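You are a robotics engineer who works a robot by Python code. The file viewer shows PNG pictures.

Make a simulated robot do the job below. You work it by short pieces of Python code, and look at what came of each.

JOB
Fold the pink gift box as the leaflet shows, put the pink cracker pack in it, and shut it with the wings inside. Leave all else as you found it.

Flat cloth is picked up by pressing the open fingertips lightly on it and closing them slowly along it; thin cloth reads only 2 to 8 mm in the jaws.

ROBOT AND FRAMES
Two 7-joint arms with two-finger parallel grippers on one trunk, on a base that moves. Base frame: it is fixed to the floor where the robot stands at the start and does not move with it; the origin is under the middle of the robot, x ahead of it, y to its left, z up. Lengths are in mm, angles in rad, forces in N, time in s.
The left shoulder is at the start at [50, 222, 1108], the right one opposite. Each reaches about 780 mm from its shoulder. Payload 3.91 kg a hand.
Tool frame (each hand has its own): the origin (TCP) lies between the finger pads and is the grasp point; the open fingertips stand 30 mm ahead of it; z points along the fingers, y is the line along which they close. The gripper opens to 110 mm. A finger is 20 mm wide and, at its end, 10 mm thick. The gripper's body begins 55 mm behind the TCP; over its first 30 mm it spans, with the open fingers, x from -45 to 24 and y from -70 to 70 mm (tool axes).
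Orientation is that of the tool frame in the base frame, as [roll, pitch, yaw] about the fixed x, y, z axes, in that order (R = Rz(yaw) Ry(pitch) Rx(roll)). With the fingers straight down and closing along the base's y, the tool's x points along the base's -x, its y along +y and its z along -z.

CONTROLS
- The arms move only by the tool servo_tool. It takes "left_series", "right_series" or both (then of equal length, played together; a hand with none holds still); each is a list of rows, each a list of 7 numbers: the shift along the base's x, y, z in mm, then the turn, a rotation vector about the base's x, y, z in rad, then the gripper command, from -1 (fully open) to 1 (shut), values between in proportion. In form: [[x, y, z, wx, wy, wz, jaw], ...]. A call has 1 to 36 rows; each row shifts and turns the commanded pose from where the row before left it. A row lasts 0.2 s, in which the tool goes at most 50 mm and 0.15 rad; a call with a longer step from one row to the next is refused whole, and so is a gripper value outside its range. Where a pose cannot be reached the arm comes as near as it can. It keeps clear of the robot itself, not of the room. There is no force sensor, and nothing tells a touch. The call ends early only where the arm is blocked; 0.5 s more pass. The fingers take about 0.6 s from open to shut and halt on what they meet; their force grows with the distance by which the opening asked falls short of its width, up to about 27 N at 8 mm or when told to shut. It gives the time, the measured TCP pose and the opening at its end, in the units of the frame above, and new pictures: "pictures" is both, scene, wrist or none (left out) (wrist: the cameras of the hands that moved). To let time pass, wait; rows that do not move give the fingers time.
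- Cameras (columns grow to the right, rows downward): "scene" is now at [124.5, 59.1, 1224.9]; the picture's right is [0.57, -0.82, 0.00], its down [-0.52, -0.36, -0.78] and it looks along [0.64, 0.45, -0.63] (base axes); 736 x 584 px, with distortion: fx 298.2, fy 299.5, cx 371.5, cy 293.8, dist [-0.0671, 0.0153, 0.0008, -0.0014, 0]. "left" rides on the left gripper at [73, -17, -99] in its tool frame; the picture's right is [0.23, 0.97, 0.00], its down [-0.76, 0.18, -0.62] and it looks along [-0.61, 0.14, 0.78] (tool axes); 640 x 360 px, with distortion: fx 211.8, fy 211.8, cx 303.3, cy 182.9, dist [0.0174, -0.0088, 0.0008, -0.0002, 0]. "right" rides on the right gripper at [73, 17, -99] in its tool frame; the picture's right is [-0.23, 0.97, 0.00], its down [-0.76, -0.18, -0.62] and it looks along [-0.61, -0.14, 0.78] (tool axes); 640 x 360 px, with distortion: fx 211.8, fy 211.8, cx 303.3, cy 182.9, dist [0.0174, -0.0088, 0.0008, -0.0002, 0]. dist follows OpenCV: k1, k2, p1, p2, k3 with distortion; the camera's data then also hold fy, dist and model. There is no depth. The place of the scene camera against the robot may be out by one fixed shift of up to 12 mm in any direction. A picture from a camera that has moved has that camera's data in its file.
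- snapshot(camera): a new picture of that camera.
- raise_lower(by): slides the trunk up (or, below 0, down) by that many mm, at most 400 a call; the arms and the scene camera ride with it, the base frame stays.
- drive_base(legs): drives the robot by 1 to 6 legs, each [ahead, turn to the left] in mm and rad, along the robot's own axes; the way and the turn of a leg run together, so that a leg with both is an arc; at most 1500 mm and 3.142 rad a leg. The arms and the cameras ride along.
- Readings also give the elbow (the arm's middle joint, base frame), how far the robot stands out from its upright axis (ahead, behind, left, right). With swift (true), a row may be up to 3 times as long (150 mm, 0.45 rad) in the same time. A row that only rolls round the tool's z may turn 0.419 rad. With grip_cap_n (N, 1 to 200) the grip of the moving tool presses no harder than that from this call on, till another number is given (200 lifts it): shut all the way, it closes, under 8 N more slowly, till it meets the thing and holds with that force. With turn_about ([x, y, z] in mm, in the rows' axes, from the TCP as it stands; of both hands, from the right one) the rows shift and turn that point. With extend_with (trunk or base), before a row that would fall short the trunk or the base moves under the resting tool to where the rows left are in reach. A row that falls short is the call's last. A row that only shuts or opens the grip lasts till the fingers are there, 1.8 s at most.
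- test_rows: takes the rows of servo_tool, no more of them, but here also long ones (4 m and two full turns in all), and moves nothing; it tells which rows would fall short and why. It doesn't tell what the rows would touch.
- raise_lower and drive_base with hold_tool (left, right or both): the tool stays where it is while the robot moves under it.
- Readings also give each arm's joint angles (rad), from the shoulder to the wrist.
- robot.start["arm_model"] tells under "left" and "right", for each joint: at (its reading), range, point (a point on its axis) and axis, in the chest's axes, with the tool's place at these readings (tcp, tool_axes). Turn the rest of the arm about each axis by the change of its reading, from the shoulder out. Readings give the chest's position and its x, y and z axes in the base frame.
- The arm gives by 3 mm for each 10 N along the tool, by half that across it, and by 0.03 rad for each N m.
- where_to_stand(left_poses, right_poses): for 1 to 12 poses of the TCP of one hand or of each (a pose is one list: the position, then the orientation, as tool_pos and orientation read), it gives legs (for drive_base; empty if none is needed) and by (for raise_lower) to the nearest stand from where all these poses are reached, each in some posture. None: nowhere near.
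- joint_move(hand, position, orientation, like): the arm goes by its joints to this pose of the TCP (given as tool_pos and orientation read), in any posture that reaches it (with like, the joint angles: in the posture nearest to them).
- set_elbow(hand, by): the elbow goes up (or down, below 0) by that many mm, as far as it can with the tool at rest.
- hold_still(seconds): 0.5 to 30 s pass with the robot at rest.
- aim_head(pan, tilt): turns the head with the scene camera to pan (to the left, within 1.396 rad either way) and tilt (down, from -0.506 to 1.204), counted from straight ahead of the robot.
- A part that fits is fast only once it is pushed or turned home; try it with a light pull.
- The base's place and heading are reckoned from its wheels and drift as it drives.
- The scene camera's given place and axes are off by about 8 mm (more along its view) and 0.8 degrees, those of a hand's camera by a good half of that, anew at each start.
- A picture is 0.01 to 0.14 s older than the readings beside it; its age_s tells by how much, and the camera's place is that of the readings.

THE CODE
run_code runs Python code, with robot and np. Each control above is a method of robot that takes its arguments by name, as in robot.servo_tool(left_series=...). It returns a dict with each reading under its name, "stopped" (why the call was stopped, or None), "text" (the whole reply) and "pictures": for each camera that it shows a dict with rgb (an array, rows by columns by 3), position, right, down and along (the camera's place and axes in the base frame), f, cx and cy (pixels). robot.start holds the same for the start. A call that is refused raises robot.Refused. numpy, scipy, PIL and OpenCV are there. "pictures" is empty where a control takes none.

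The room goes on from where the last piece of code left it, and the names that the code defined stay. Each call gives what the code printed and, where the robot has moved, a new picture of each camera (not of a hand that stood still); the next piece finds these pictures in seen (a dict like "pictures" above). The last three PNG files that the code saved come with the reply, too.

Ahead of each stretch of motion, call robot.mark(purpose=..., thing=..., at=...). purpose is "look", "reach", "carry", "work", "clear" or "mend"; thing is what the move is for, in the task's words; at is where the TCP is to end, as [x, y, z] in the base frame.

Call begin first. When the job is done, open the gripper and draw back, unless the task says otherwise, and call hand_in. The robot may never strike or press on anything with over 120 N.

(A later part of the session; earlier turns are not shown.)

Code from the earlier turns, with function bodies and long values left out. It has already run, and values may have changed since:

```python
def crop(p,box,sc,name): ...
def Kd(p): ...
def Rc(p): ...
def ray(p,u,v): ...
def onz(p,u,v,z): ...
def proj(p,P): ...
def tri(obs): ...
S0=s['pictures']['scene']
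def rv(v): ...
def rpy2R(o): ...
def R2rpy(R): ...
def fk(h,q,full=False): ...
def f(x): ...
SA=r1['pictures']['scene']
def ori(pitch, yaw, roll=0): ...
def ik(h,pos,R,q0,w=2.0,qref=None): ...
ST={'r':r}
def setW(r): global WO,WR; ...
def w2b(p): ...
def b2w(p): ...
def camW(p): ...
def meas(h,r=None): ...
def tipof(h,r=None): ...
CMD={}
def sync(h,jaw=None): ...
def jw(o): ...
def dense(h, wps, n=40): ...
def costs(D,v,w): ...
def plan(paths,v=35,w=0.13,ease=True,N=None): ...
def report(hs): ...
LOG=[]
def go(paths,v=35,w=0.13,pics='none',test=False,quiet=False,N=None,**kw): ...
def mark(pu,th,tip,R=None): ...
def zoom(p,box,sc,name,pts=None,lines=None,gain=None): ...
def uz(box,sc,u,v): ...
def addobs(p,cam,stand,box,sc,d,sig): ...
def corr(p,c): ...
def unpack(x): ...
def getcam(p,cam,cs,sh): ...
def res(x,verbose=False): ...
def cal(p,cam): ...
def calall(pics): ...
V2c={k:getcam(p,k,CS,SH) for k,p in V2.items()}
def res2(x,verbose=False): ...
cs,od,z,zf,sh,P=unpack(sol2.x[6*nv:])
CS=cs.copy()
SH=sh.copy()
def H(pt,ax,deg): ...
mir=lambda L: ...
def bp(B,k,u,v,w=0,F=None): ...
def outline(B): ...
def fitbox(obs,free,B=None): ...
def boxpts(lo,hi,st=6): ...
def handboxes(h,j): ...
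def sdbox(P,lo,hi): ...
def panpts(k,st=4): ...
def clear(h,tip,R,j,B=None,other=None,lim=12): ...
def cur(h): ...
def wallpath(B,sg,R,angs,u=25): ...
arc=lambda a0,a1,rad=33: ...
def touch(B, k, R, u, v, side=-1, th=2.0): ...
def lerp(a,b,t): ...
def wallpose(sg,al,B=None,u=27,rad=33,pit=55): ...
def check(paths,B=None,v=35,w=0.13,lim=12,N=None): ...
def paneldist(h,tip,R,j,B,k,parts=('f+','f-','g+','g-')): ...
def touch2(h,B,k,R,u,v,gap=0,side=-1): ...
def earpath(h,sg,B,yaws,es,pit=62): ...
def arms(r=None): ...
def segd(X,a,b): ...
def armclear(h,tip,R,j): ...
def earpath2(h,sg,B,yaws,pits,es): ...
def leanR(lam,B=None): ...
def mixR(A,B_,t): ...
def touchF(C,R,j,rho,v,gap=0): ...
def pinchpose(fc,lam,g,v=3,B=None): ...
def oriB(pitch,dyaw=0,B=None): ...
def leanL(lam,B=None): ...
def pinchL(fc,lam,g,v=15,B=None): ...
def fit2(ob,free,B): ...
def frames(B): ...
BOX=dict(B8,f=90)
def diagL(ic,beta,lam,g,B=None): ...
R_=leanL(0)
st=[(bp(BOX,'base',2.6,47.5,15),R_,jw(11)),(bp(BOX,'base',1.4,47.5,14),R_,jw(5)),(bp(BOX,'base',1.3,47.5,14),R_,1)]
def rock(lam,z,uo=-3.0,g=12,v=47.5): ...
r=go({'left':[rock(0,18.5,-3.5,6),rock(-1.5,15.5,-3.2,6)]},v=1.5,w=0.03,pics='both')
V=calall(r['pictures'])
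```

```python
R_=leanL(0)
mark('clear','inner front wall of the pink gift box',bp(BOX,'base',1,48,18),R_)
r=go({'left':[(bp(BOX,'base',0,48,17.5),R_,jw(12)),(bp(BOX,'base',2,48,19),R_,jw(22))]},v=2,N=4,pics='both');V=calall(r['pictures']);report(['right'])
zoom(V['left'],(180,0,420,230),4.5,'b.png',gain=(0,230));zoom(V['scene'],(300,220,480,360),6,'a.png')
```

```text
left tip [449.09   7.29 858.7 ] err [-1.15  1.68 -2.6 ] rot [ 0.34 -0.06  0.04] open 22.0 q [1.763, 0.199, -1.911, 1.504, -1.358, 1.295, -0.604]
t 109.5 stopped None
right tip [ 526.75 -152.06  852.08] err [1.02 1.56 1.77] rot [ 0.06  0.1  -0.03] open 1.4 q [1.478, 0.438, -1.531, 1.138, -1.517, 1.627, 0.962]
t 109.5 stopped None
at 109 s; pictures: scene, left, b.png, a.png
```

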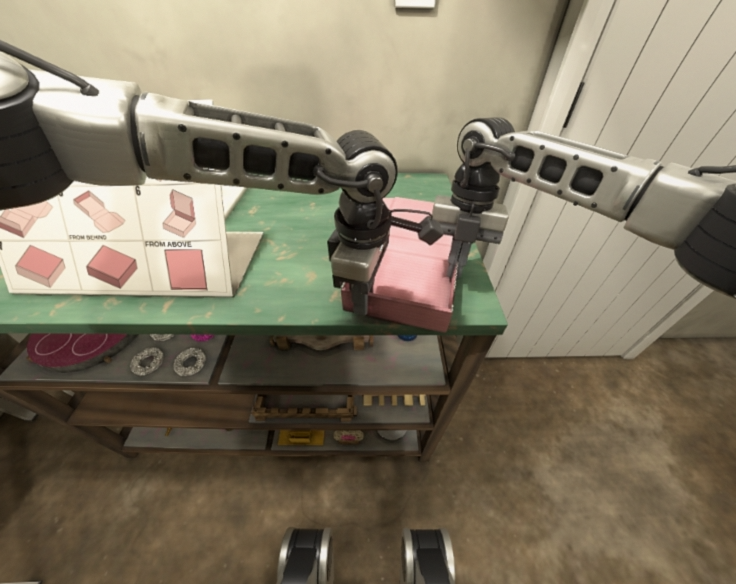

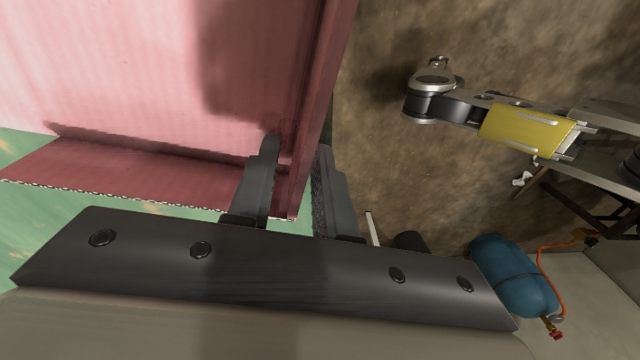

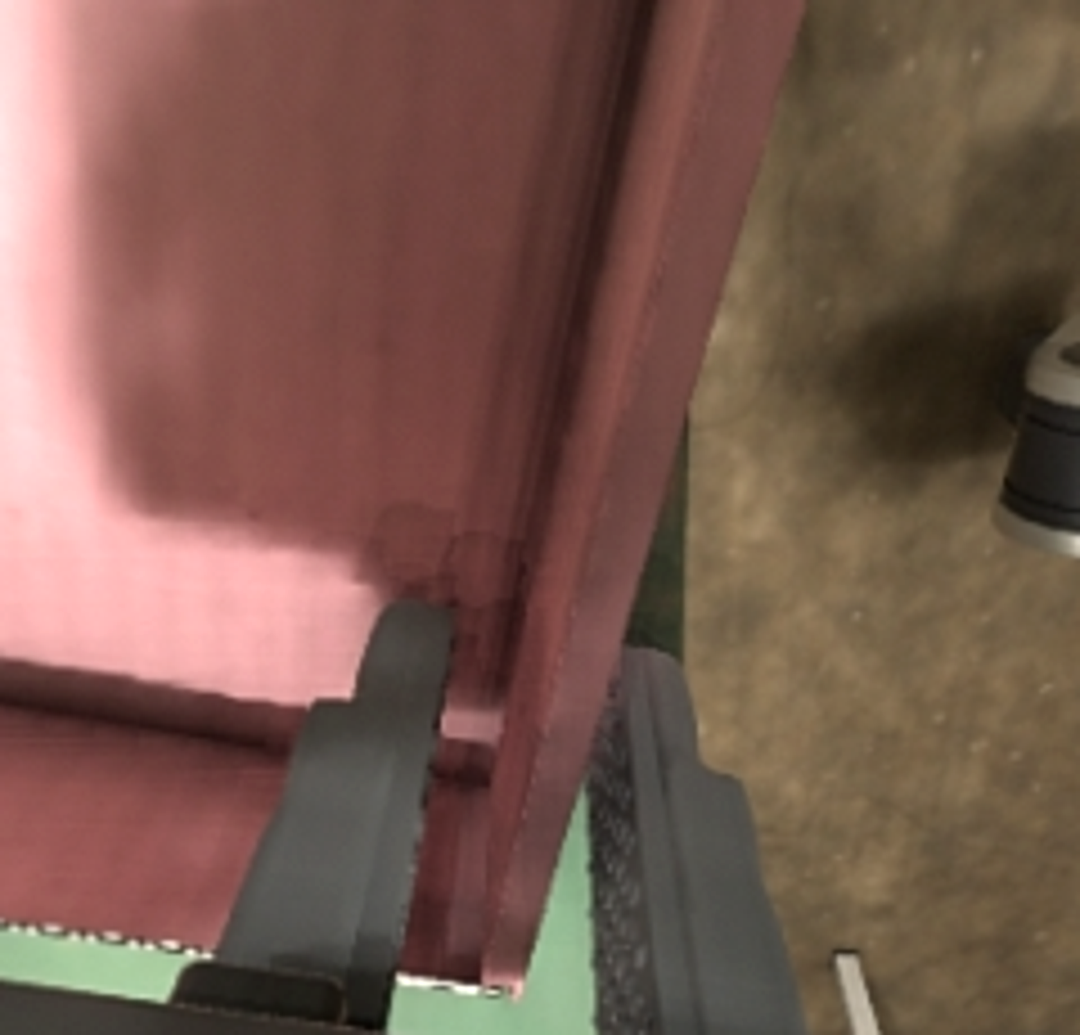

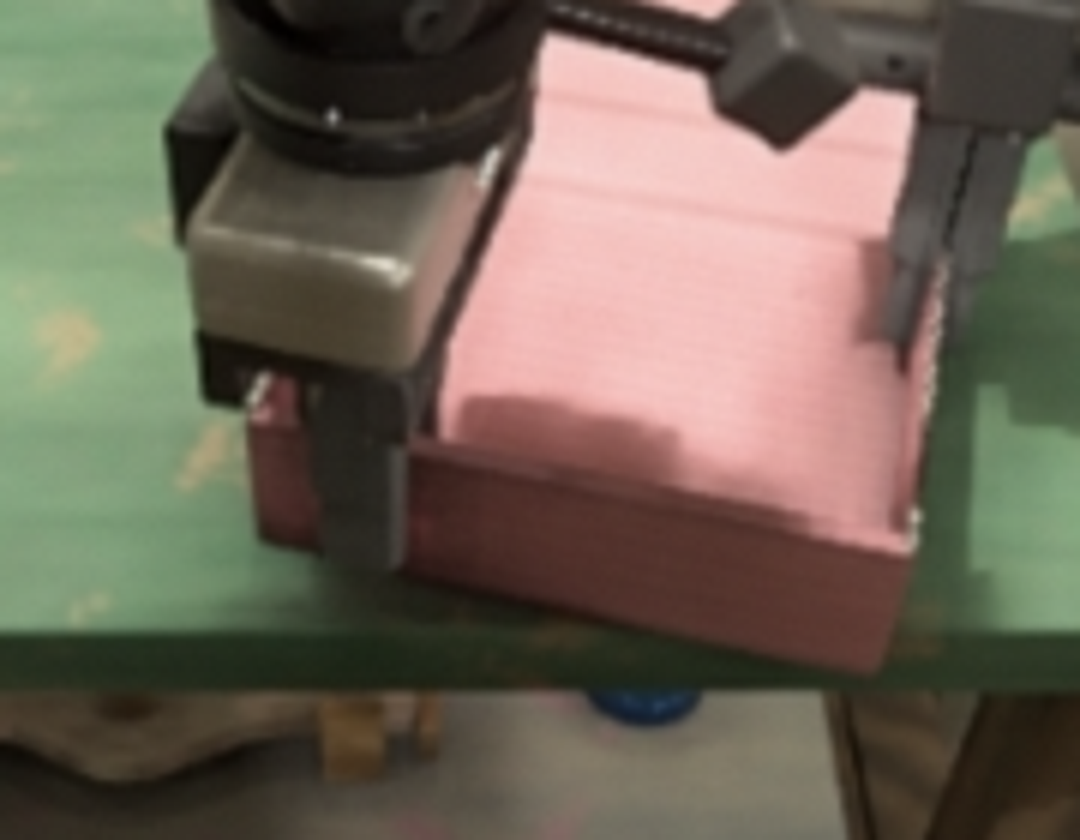

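```python
mark('work','top of the front wall of the pink gift box',bp(BOX,'base',1,25,48),R_)
go({'left':[(bp(BOX,'base',2,48,58),R_,jw(22)),(bp(BOX,'base',1.5,36,63),R_,jw(8)),(bp(BOX,'base',1.5,25,58),R_,1)]},v=14)
r=go({'left':[(bp(BOX,'base',1.5,25,46),R_,1)]},v=3.5,pics='both');V=calall(r['pictures'])
print((np.linalg.inv(frames(BOX)['base'])@np.r_[tipof('left'),1])[:3])
zoom(V['left'],(180,0,420,230),4.5,'b.png',gain=(0,230))
```

```text
left tip [442.43 -15.98 897.8 ] err [-1.1   0.41 -2.5 ] rot [ 0.32 -0.13  0.04] open 0.0 q [1.824, 0.148, -1.864, 1.482, -1.297, 1.353, -0.581]
t 111.2 stopped None
left tip [442.87 -16.8  890.1 ] err [-0.81 -0.4   1.8 ] rot [ 0.3  -0.42 -0.02] open 0.0 q [1.808, 0.145, -1.873, 1.484, -1.312, 1.337, -0.576]
t 112.3 stopped None
[ 1.   24.61 47.8 ]
at 112 s; pictures: scene, left, b.png
```

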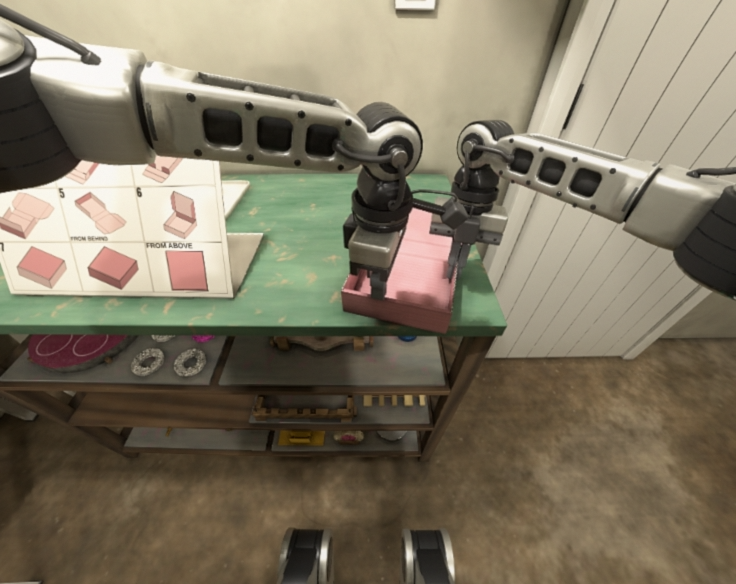

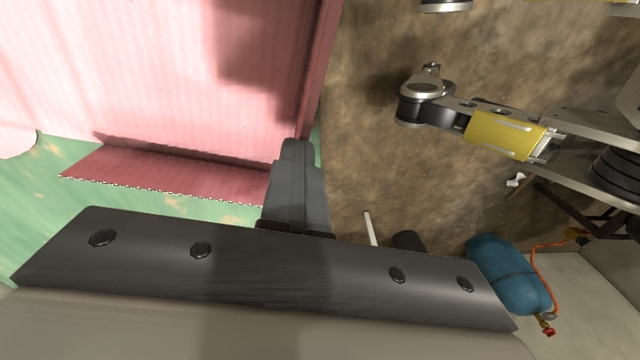

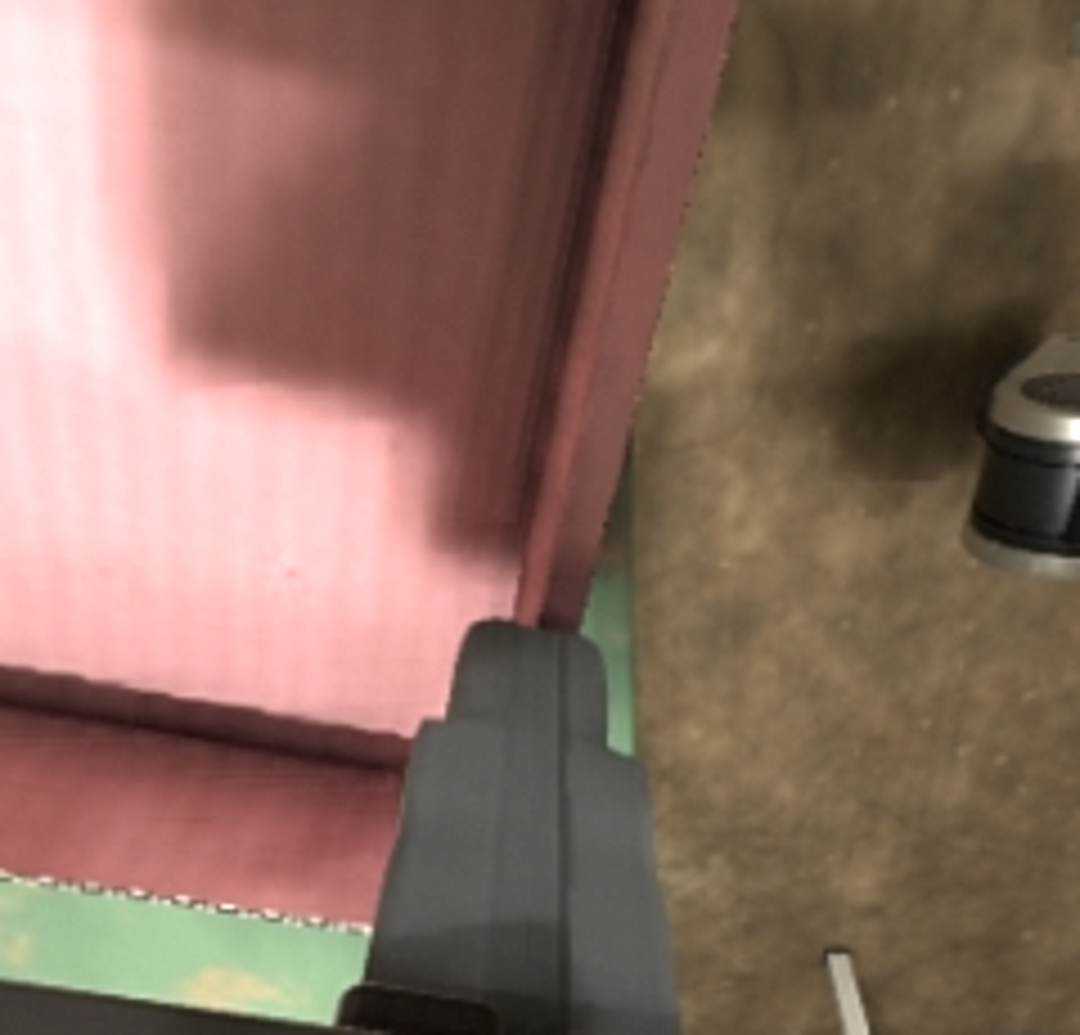

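```python
def cal0(p):
    q=getcam(camW(p),'scene',CS,SH);Rz=rv([0,0,-od[2]/1000])
    q['position']=Rz@(q['position']-[od[0],od[1],0])
    for k in('right','down','along'): q[k]=Rz@q[k]
    return q
S0c=cal0(S0);SAc=cal0(SA)
for nm,uv,z in [('pink bot near',(255,575),846),('pink bot far',(380,515),846),('pink top far',(350,385),876),('pink top',(175,420),876),('pink band',(215,365),876),('beige bot',(405,392),846),('beige bot2',(497,350),846),('bband1',(210,262),876),('bband2',(400,205),876),('tray far',(848,293),853),('tray near',(350,612),853),('foot',(695,795),845),('strut',(322,745),845)]:
    print(nm,onz(S0c,*uz((235,170),14,*uv),z))
print(onz(S0c,254,125,1108),onz(S0c,240.5,261,843))
print(tri([(S0c,254,125),(V2c['scene'],213,103)]),tri([(S0c,*uz((235,170),14,848,293)),(V2c['scene'],*uz((190,170),5,296,60))]))
zoom(S0c,(235,170,305,230),14,'a.png',gain=(30,255))
```

```text
pink bot near [726.1  379.26 846.  ]
pink bot far [762.18 372.07 846.  ]
pink top far [762.89 372.8  876.  ]
pink top [734.12 397.9  876.  ]
pink band [763.36 409.43 876.  ]
beige bot [825.26 409.81 846.  ]
beige bot2 [854.98 404.02 846.  ]
bband1 [816.86 451.38 876.  ]
bband2 [863.47 430.71 876.  ]
tray far [899.23 330.69 853.  ]
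tray near [704.15 336.59 853.  ]
foot [668.18 230.54 845.  ]
strut [662.69 315.79 845.  ]
[ 626.21  228.67 1108.  ] [484.73 235.79 843.  ]
(array([ 627.82,  230.1 , 1107.15]), [0.5, 0.5]) (array([892.77, 326.24, 856.14]), [0.3, 0.3])
at 112 s; pictures: a.png
```

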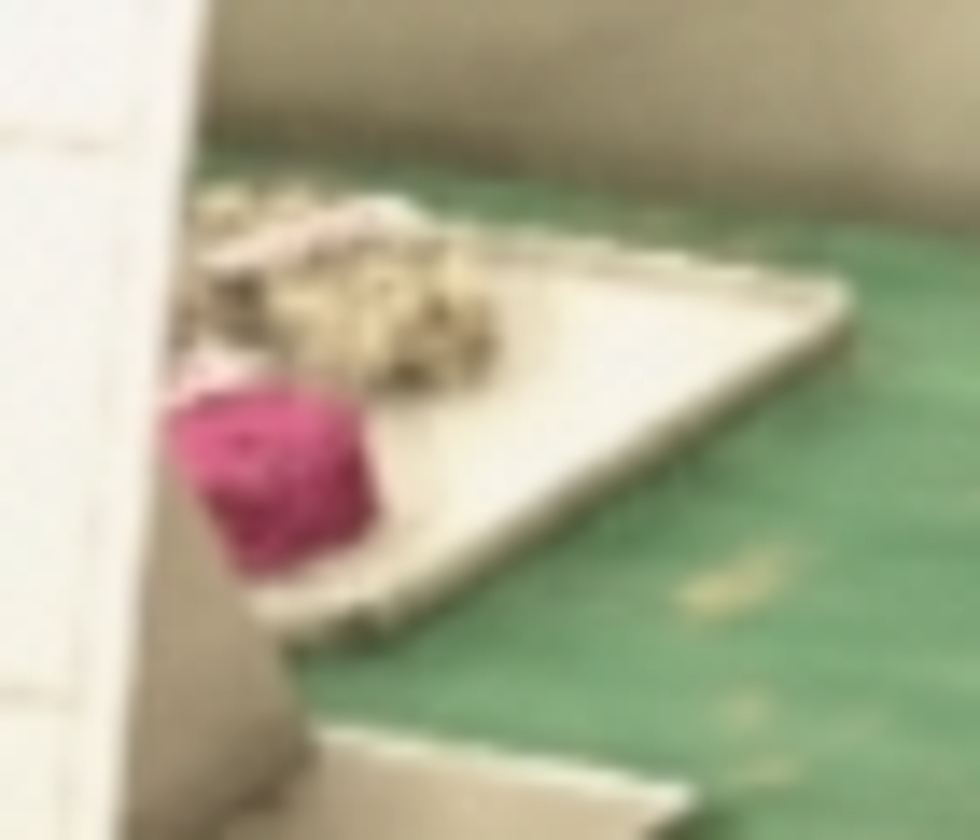

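```python
def findpics(cam,t0,t1): return [cal(r['pictures'][cam],cam) for r in LOG if t0<=r['t']<=t1 and cam in r['pictures']]
La=findpics('left',86,87)[0];Lb=findpics('left',89.5,90.5)[0];Lc=V2c['left'];Ra=findpics('right',75,76)[0]
zoom(Lc,(320,100,640,360),3.5,'a.png');zoom(La,(360,0,640,260),4,'b.png');zoom(Ra,(0,0,260,300),3.5,'c.png')
```

```text
at 112 s; pictures: a.png, b.png, c.png
```

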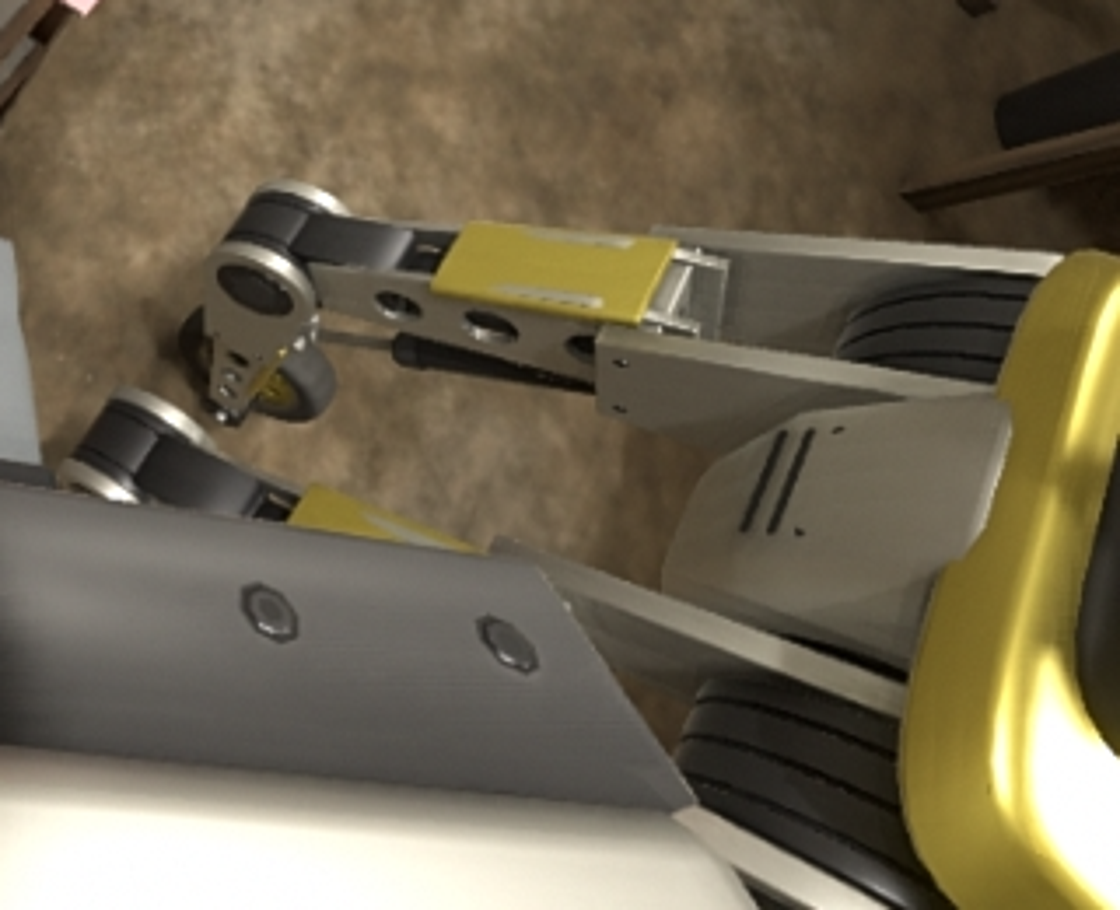

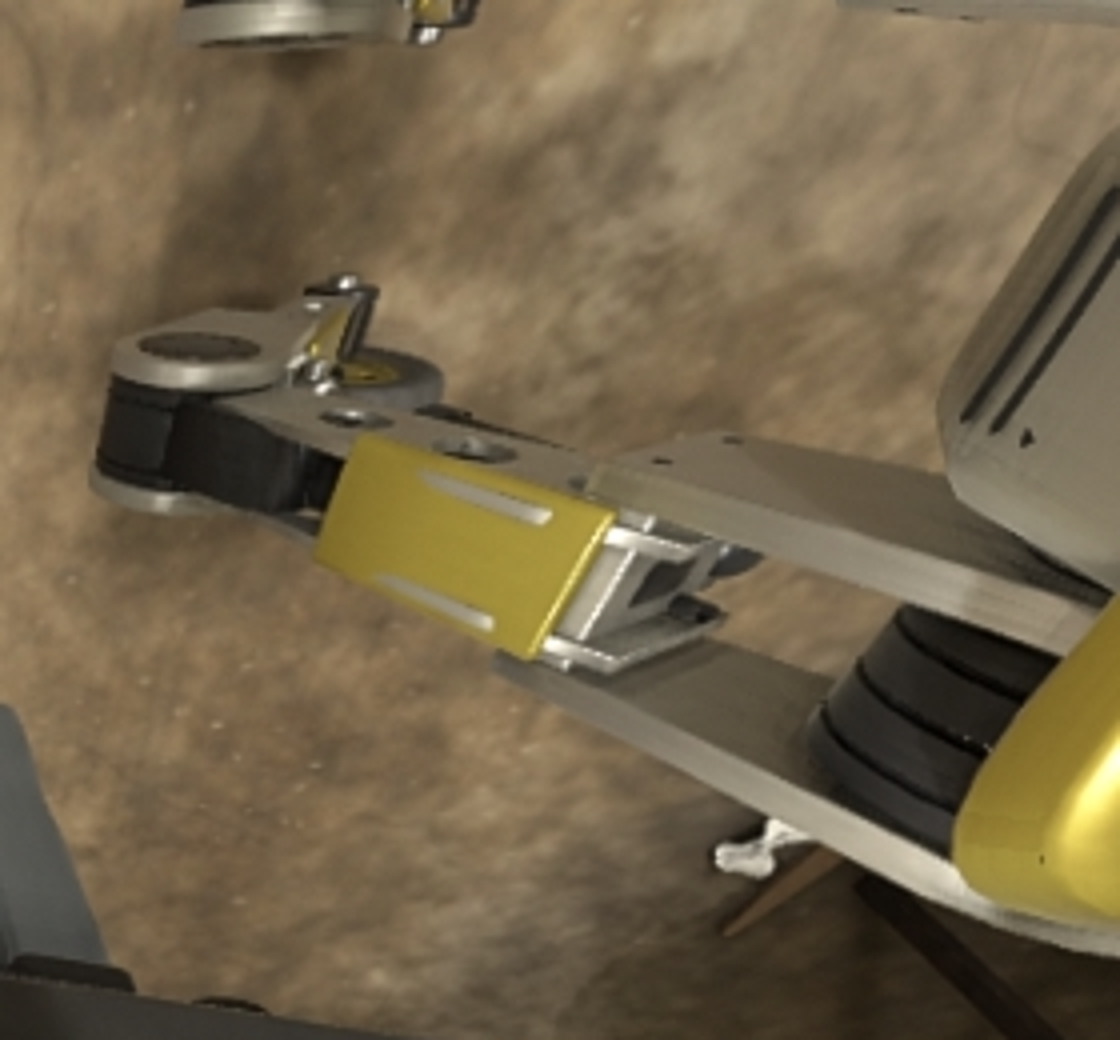

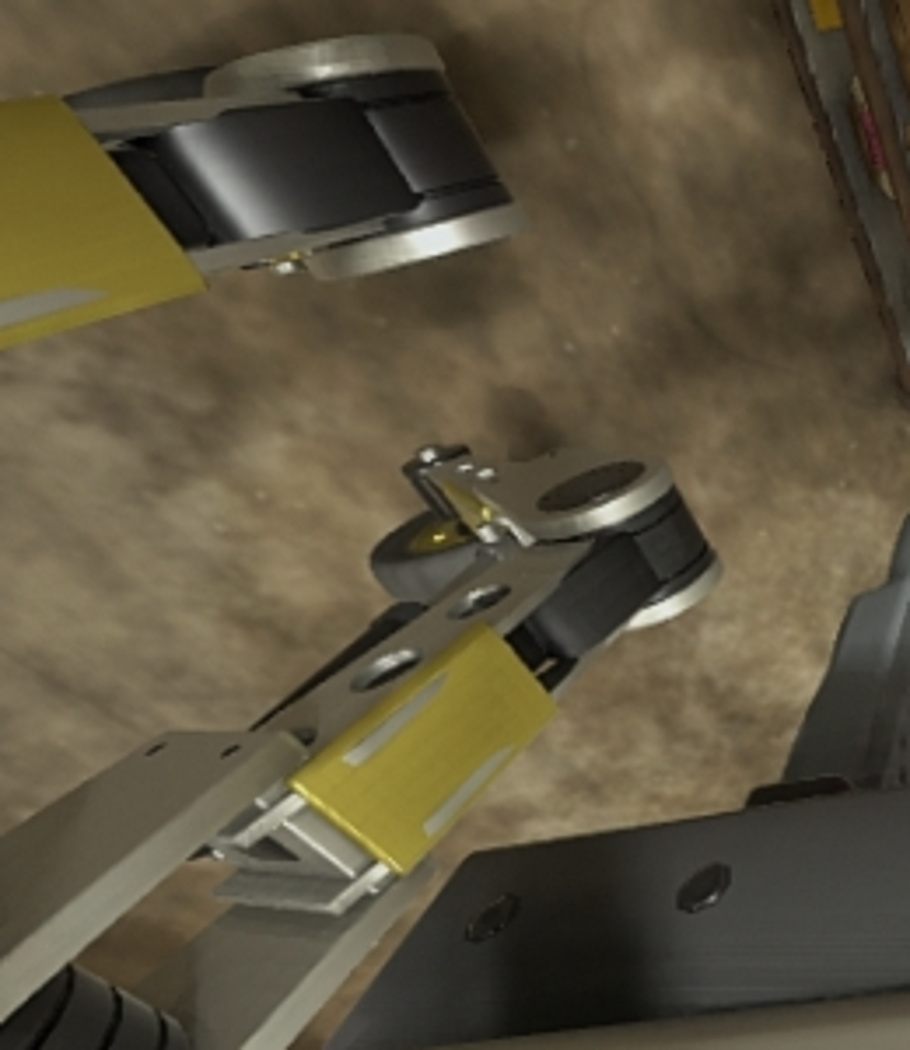

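```python
print('right knee inner cap',tri([(Lc,*uz((320,100),3.5,253,290)),(Ra,*uz((0,0),3.5,592,485))]))
print('wheel',tri([(Lc,*uz((320,100),3.5,262,380)),(Ra,*uz((0,0),3.5,455,535))]))
Sx=V2c['scene']
for z in(400,450,500): print(z,onz(Sx,403,540,z),onz(Sx,454,545,z),onz(Sx,428,529,z+40))
print('leg foot',tri([(S0c,396,481),(Sx,426,463)]),'shelf',tri([(S0c,401,390),(Sx,446,390)]))
print(onz(Sx,426,463,0),onz(Sx,128,460,0))
```

```text
right knee inner cap (array([146.67, -72.65, 449.36]), [0.2, 0.2])
wheel (array([ -69.9 , -172.9 ,  102.87]), [3.0, 3.0])
400 [178.   -79.52 400.  ] [ 168.22 -189.95  400.  ] [ 194.32 -130.02  440.  ]
450 [175.28 -75.01 450.  ] [ 166.1  -178.71  450.  ] [ 190.42 -122.04  490.  ]
500 [172.56 -70.51 500.  ] [ 163.98 -167.47  500.  ] [ 186.51 -114.07  540.  ]
leg foot (array([ 426.36, -211.58,   25.12]), [1.7, 1.7]) shelf (array([ 448.27, -181.87,  574.1 ]), [3.1, 3.1])
[ 430.87 -215.18    0.  ] [417.46 914.88   0.  ]
at 112 s; pictures: none, as the robot has not moved
```

```python
BOX['ps']=180;BOX['f']=90;BOX['sL']=BOX['sR']=89;BOX['eL']=BOX['eR']=90
mark('clear','front wall of the pink gift box',[400,170,985],ori(62,-50))
tL=cur('left')[1]
r=go({'left':[(tL+[0,0,22],None,None),(tL+[22,22,40],None,None)]},v=14,pics='wrist',quiet=True);Vl=calall(r['pictures'])
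tR=cur('right')[1];tR2=tR+[31,-8,0]
mark('carry','pink gift box',tR2,CMD['right'][1])
go({'left':[(np.array([440,90,965.]),ori(78,-80),None),(np.array([400,170,985.]),ori(62,-50),None)],'right':[(tR2,None,None)]},v=26)
mark('clear','pink gift box',[330,-400,965],ori(60,35))
go({'right':[(tR2,None,jw(26))]},quiet=True)
pR=[(tR2+[0,0,70],None,jw(30)),(np.array([490,-250,955.]),ori(85,0),jw(50)),(np.array([335,-400,965.]),ori(60,35),jw(80))]
go({'right':pR},v=32,test=True)
r=go({'right':pR},v=32,pics='both');V=calall(r['pictures'])
BOX['o']=np.array([465.3,-47.5,842.3])
zoom(V['scene'],(310,175,520,345),5.5,'a.png',lines=outline(BOX));zoom(Vl['left'],(220,0,420,230),4.5,'b.png',gain=(0,230))
```

```text
left tip [397.04 168.51 983.86] err [-2.85 -1.53 -1.09] rot [ 0.11  0.2  -0.07] open 0.0 q [2.042, 1.171, -1.833, 2.239, -1.408, 1.122, 0.194]
right tip [ 556.37 -159.77  851.78] err [-0.38  1.79  1.47] rot [ 0.17  0.07 -0.05] open 1.4 q [1.48, 0.339, -1.534, 0.894, -1.525, 1.63, 0.817]
t 116.3 stopped None
15 every row is in reach
right tip [ 334.97 -397.26  965.57] err [-0.16  2.76  0.52] rot [-0.07 -0.29  0.04] open 79.9 q [1.609, 1.929, -1.407, 2.166, -1.281, 1.25, -0.382]
t 120.6 stopped None
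at 121 s; pictures: scene, right, left, a.png, b.png
```

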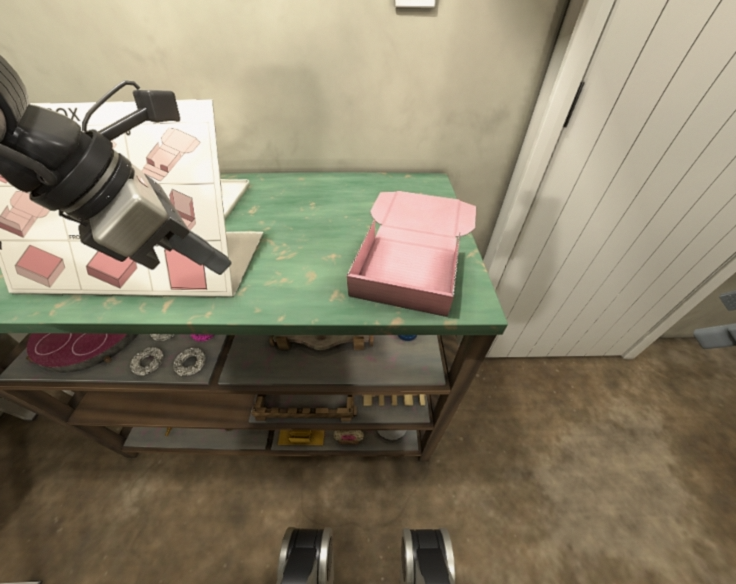

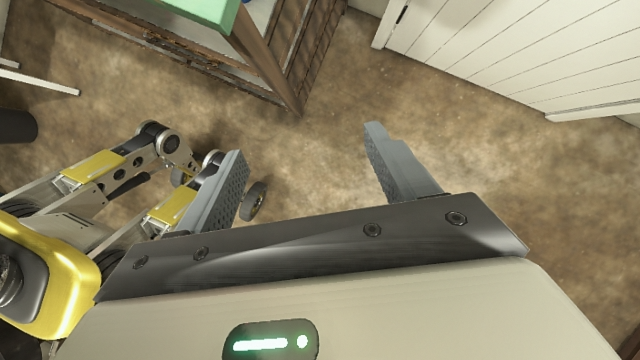

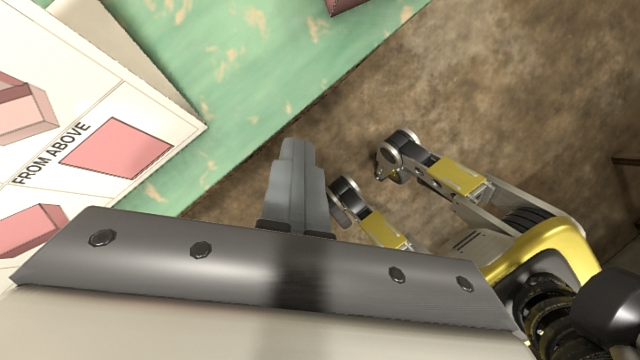

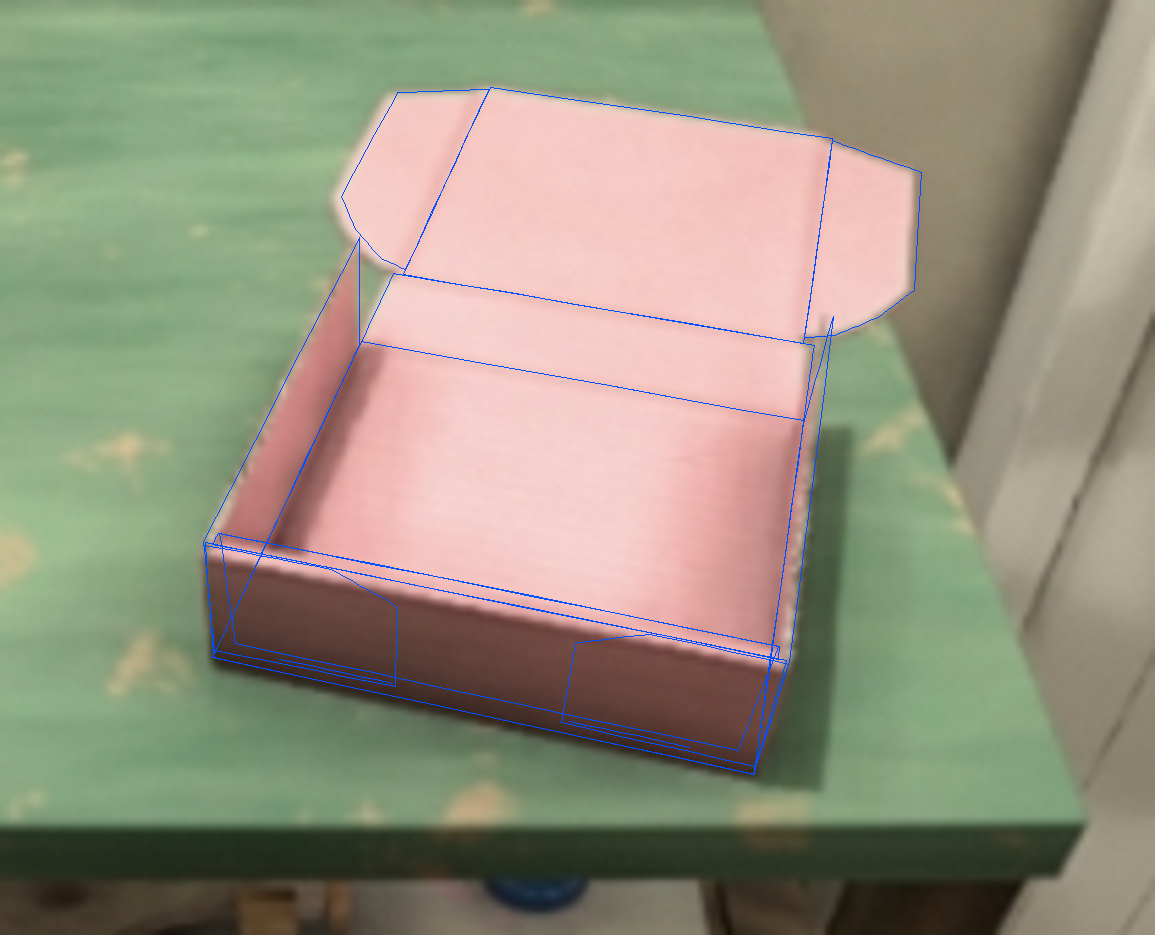

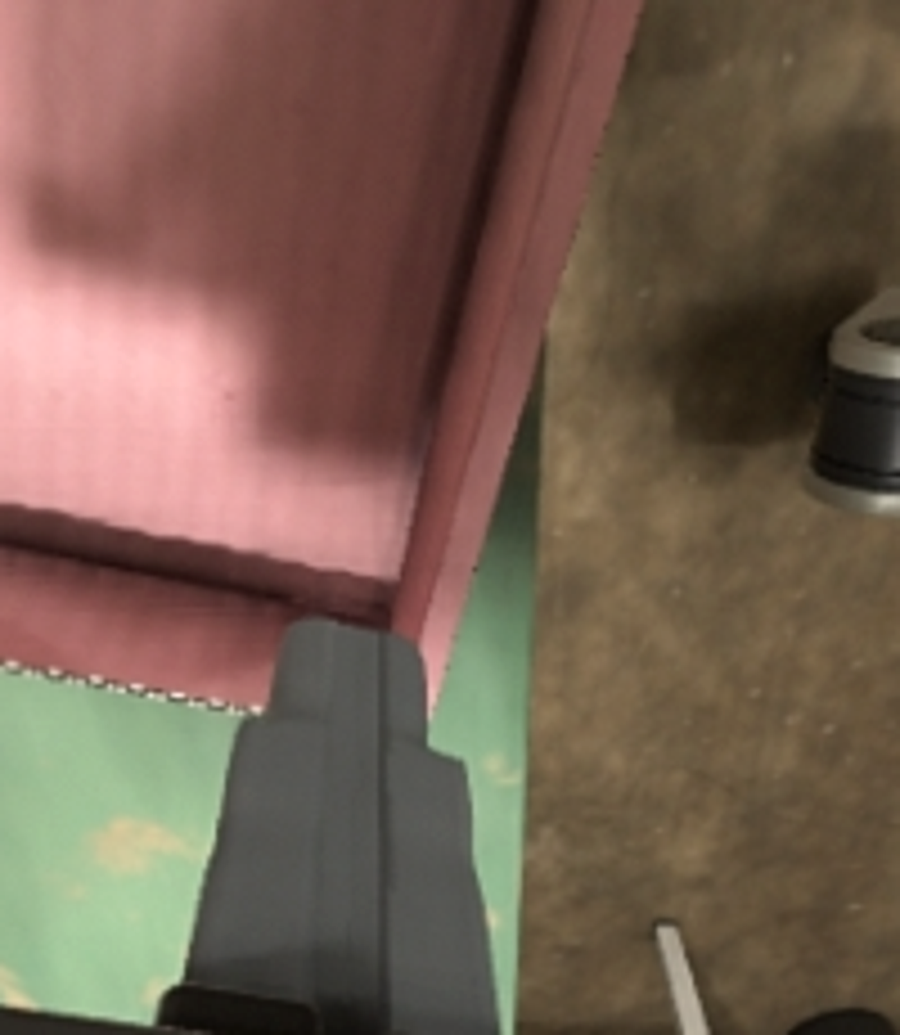

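```python
print(ST['r']['text'])
print(onz(V['right'],253,202,75),onz(V['right'],180,175,75),onz(V['scene'],426,463,0))
psi=np.radians(50);xc,yc=125,149
def toRob(p,R=None):
    Rz=rv([0,0,-psi]);return (Rz@(np.array(p,float)-[xc,yc,0]),None if R is None else Rz@R)
q=np.array(ST['r']['right_joint angles'])
for tip,R in [((700,200,965),ori(58,85)),((742,340,940),ori(57,86)),((745,420,855),ori(57,88))]:
    p,Rr_=toRob(np.array(tip)-30*R[:,2],R);q,e=ik('right',p-[0,0,1108],Rr_,q)
    J=fk('right',q,True)[2]+[0,0,1108];J=J@rv([0,0,psi]).T+[xc,yc,0]
    edge=np.linspace([484,234,843],[628,230,1107],30)
    print(q,round(e,1),'elbow',J[3],'wrist',J[5],'forearm-leaflet',segd(edge,J[3],J[5]),segd(edge,J[1],J[3]))
```

```text
t: 120.6
left_tool_pos: [347.1, 558.7, 1010.1]
left_orientation: [3.14, -0.482, -0.598]
left_opening: 0.0
left_joint angles: [2.079, 1.164, -1.857, 2.232, -1.388, 1.121, 0.187]
left_elbow: [54.0, 792.5, 1169.1]
right_tool_pos: [443.3, -22.1, 991.5]
right_orientation: [3.137, -0.527, 0.89]
right_opening: 79.9
right_joint angles: [1.609, 1.929, -1.407, 2.166, -1.281, 1.25, -0.382]
right_elbow: [127.1, -220.3, 1108.5]
right joints allow a turn about the tool's z of: [3.316, -2.618]
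trunk travel left (down, up): [-350.0, 132.0]
robot x, y, heading: [22.2, 280.2, 0.278]
stands out: [433.0, 293.0, 552.0, 564.0]
chest position: [22.7, 279.5, 1104.8]
chest axes: [[0.9622, 0.2723, 0.0], [-0.2723, 0.9622, 0.0], [0.0, 0.0, 1.0]]
head pan, tilt: [0.0, 0.799]
[ -61.47 -174.12   75.  ] [-96.59 241.68  75.  ] [ 428.06 -214.35    0.  ]
[ 1.58  1.7  -1.44  1.93 -1.31  1.19 -0.41] 0.0 elbow [ 543.14 -161.39 1110.39] wrist [ 689.86   83.86 1151.57] forearm-leaflet 164.83317400667332 321.4566774279089
[ 1.54  1.23 -1.48  1.57 -1.4   1.08 -0.33] 0.0 elbow [ 613.02  -41.23 1106.49] wrist [ 733.66  220.47 1124.51] forearm-leaflet 101.10203683018315 261.45535320155506
[ 1.39  0.95 -1.52  1.3  -1.43  0.91 -0.4 ] 0.0 elbow [ 623.79   38.79 1075.64] wrist [ 740.84  300.25 1039.51] forearm-leaflet 90.26538758499764 191.40090265791864
at 121 s; pictures: none, as the robot has not moved
```

```python
mark('reach','pink cracker pack',[643,146,965],ori(60,85))
def afterdrive(r):
    ST['r']=r
    for h in('left','right'): sync(h)
    print(r['robot x, y, heading'],b2w(r['chest position']),np.degrees(r['robot x, y, heading'][2]-0.278),r['stopped'],tipof('right'),tipof('left'))
r=robot.drive_base(legs=[[0,0.873],[190,0]]);afterdrive(r)
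```

```text
[103.4, 453.4, 1.148] [ 125.21  145.47 1104.9 ] 49.847328176381616 None [644.71 145.13 966.47] [251.82 559.94 982.89]
at 125 s; pictures: scene, right, left
```

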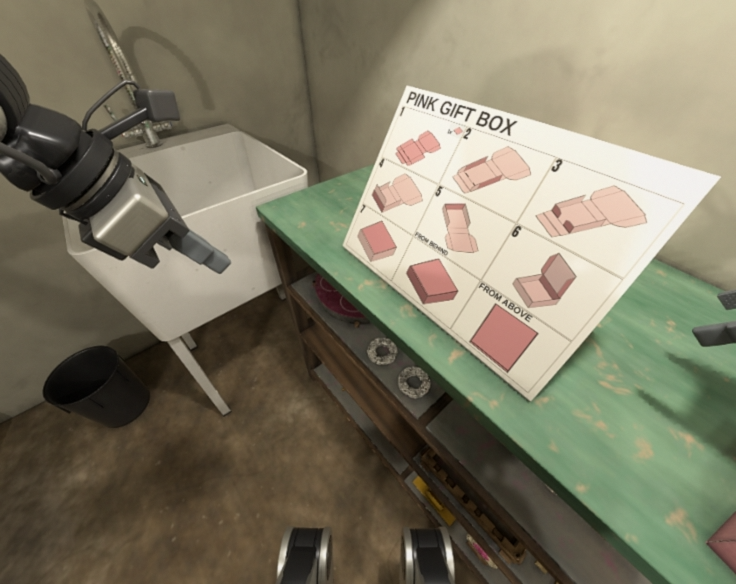

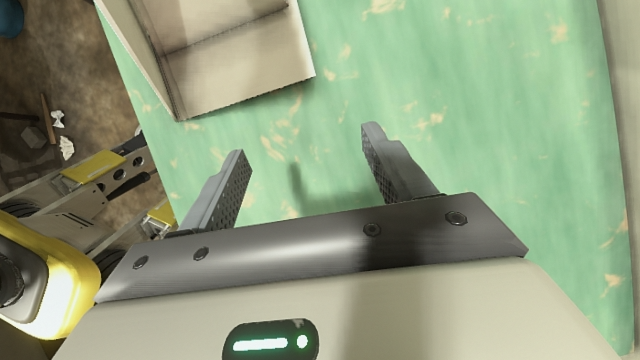

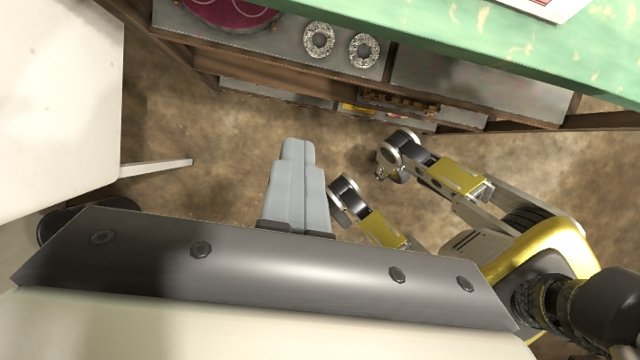

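```python
V=calall(seen);zoom(V['scene'],(335,75,730,410),3.2,'a.png')
print(onz(V['right'],315,76,844),onz(V['scene'],530,401,843))
Rg=ori(56,86)
pR=[(np.array([715,190,965.]),ori(58,85),None),(np.array([745,270,958.]),Rg,None),(np.array([748,350,940.]),Rg,None)]
check({'right':pR},None,v=30,lim=40)
mark('reach','pink cracker pack',[748,420,860],Rg)
r=go({'right':pR},v=30,pics='both');V=calall(r['pictures']);zoom(V['right'],(0,0,640,360),2,'b.png');print(b2w(r['right_elbow']))
```

```text
[670.15 228.   844.  ] [480.81 233.09 843.  ]
right tip [748.71 349.69 938.62] err [ 0.7  -0.3  -1.37] rot [-0.01  0.12 -0.21] open 79.9 q [1.496, 1.187, -1.428, 1.524, -1.415, 1.079, -0.335]
t 127.6 stopped None
[ 616.56  -34.13 1103.3 ]
at 128 s; pictures: scene, right, a.png, b.png
```

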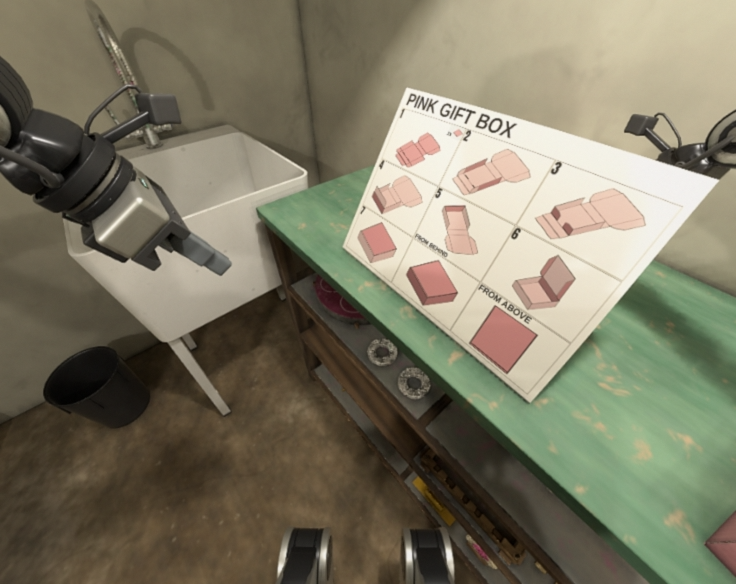

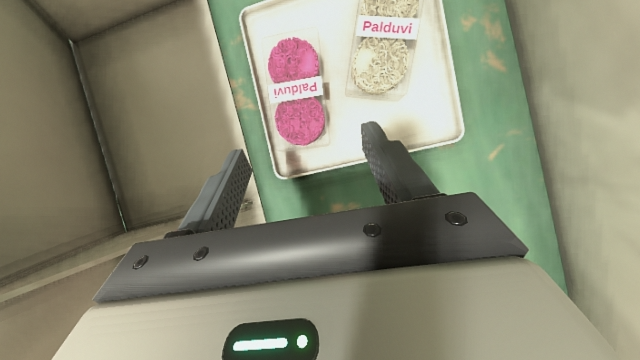

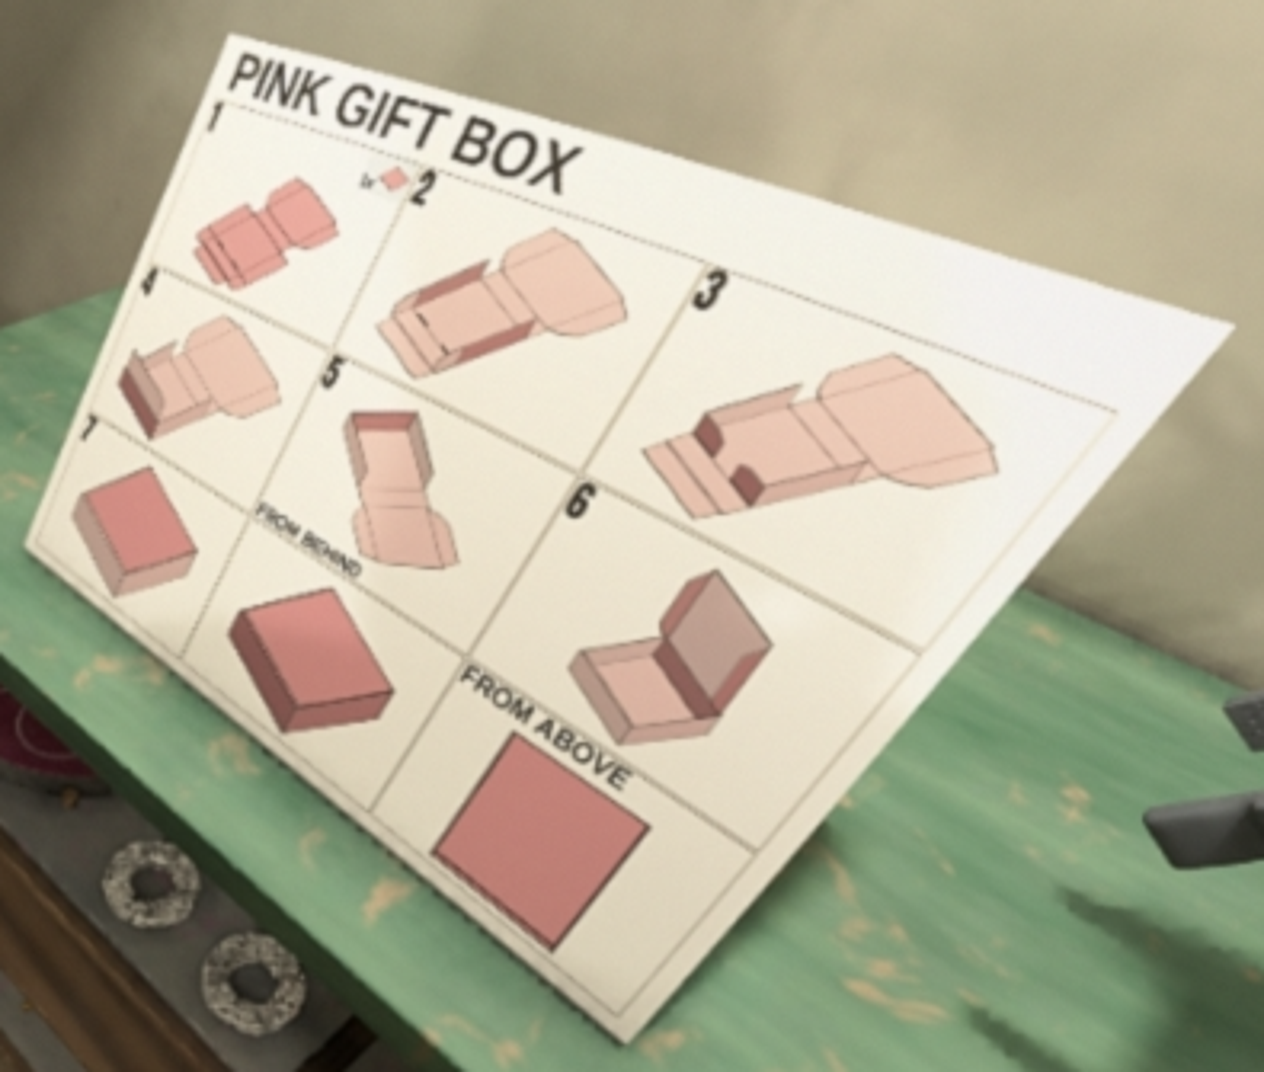

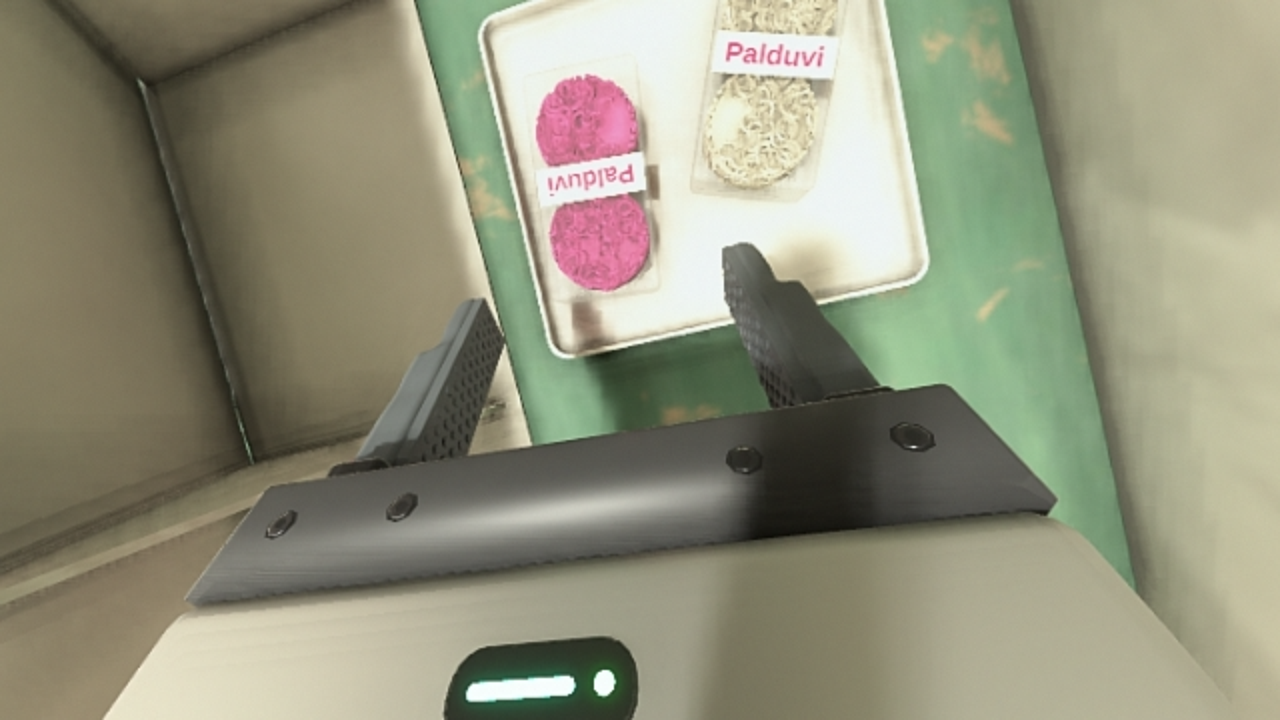

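```python
Vr=V['right'];u2=lambda u,v:uz((0,0),2,u,v);u14=lambda u,v:uz((235,170),14,u,v)
print(tri([(Vr,*u2(645,191)),(S0c,*u14(268,365))]),tri([(Vr,*u2(836,80)),(S0c,*u14(420,218))]),tri([(Vr,*u2(712,72)),(S0c,*u14(215,272))]),tri([(Vr,*u2(926,276)),(S0c,*u14(848,293))]))
for z in(870,878):
    print(z,[onz(Vr,*u2(*p),z)[:2] for p in[(538,167),(640,152),(645,191),(540,207),(600,291),(583,74)]])
print([onz(Vr,*u2(*p),846)[:2] for p in[(525,72),(635,56),(660,290),(550,305),(692,190),(808,200)]])
print([onz(Vr,*u2(*p),854)[:2] for p in[(555,352),(482,30),(926,276)]])
zoom(Vr,(240,10,400,180),6,'a.png',gain=(120,255))
```

```text
(array([772.4 , 400.75, 873.5 ]), [1.4, 1.4]) (array([865.92, 423.68, 873.02]), [3.0, 3.0]) (array([814.49, 444.59, 874.73]), [3.1, 3.1]) (array([894.73, 325.73, 856.1 ]), [1.8, 1.8])
870 [array([724.02, 428.2 ]), array([775.53, 419.44]), array([773.3 , 400.69]), array([719.67, 408.84]), array([738.83, 359.2 ]), array([757.84, 463.72])]
878 [array([725.53, 424.68]), array([775.16, 416.25]), array([773.01, 398.18]), array([721.34, 406.04]), array([739.8 , 358.21]), array([758.12, 458.91])]
[array([726.16, 489.82]), array([786.33, 477.69]), array([768.92, 353.64]), array([705.43, 362.22]), array([798.7 , 401.18]), array([854.89, 378.38])]
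[array([703.14, 334.93]), array([710.54, 512.93]), array([897.4, 324.4])]
at 128 s; pictures: a.png
```

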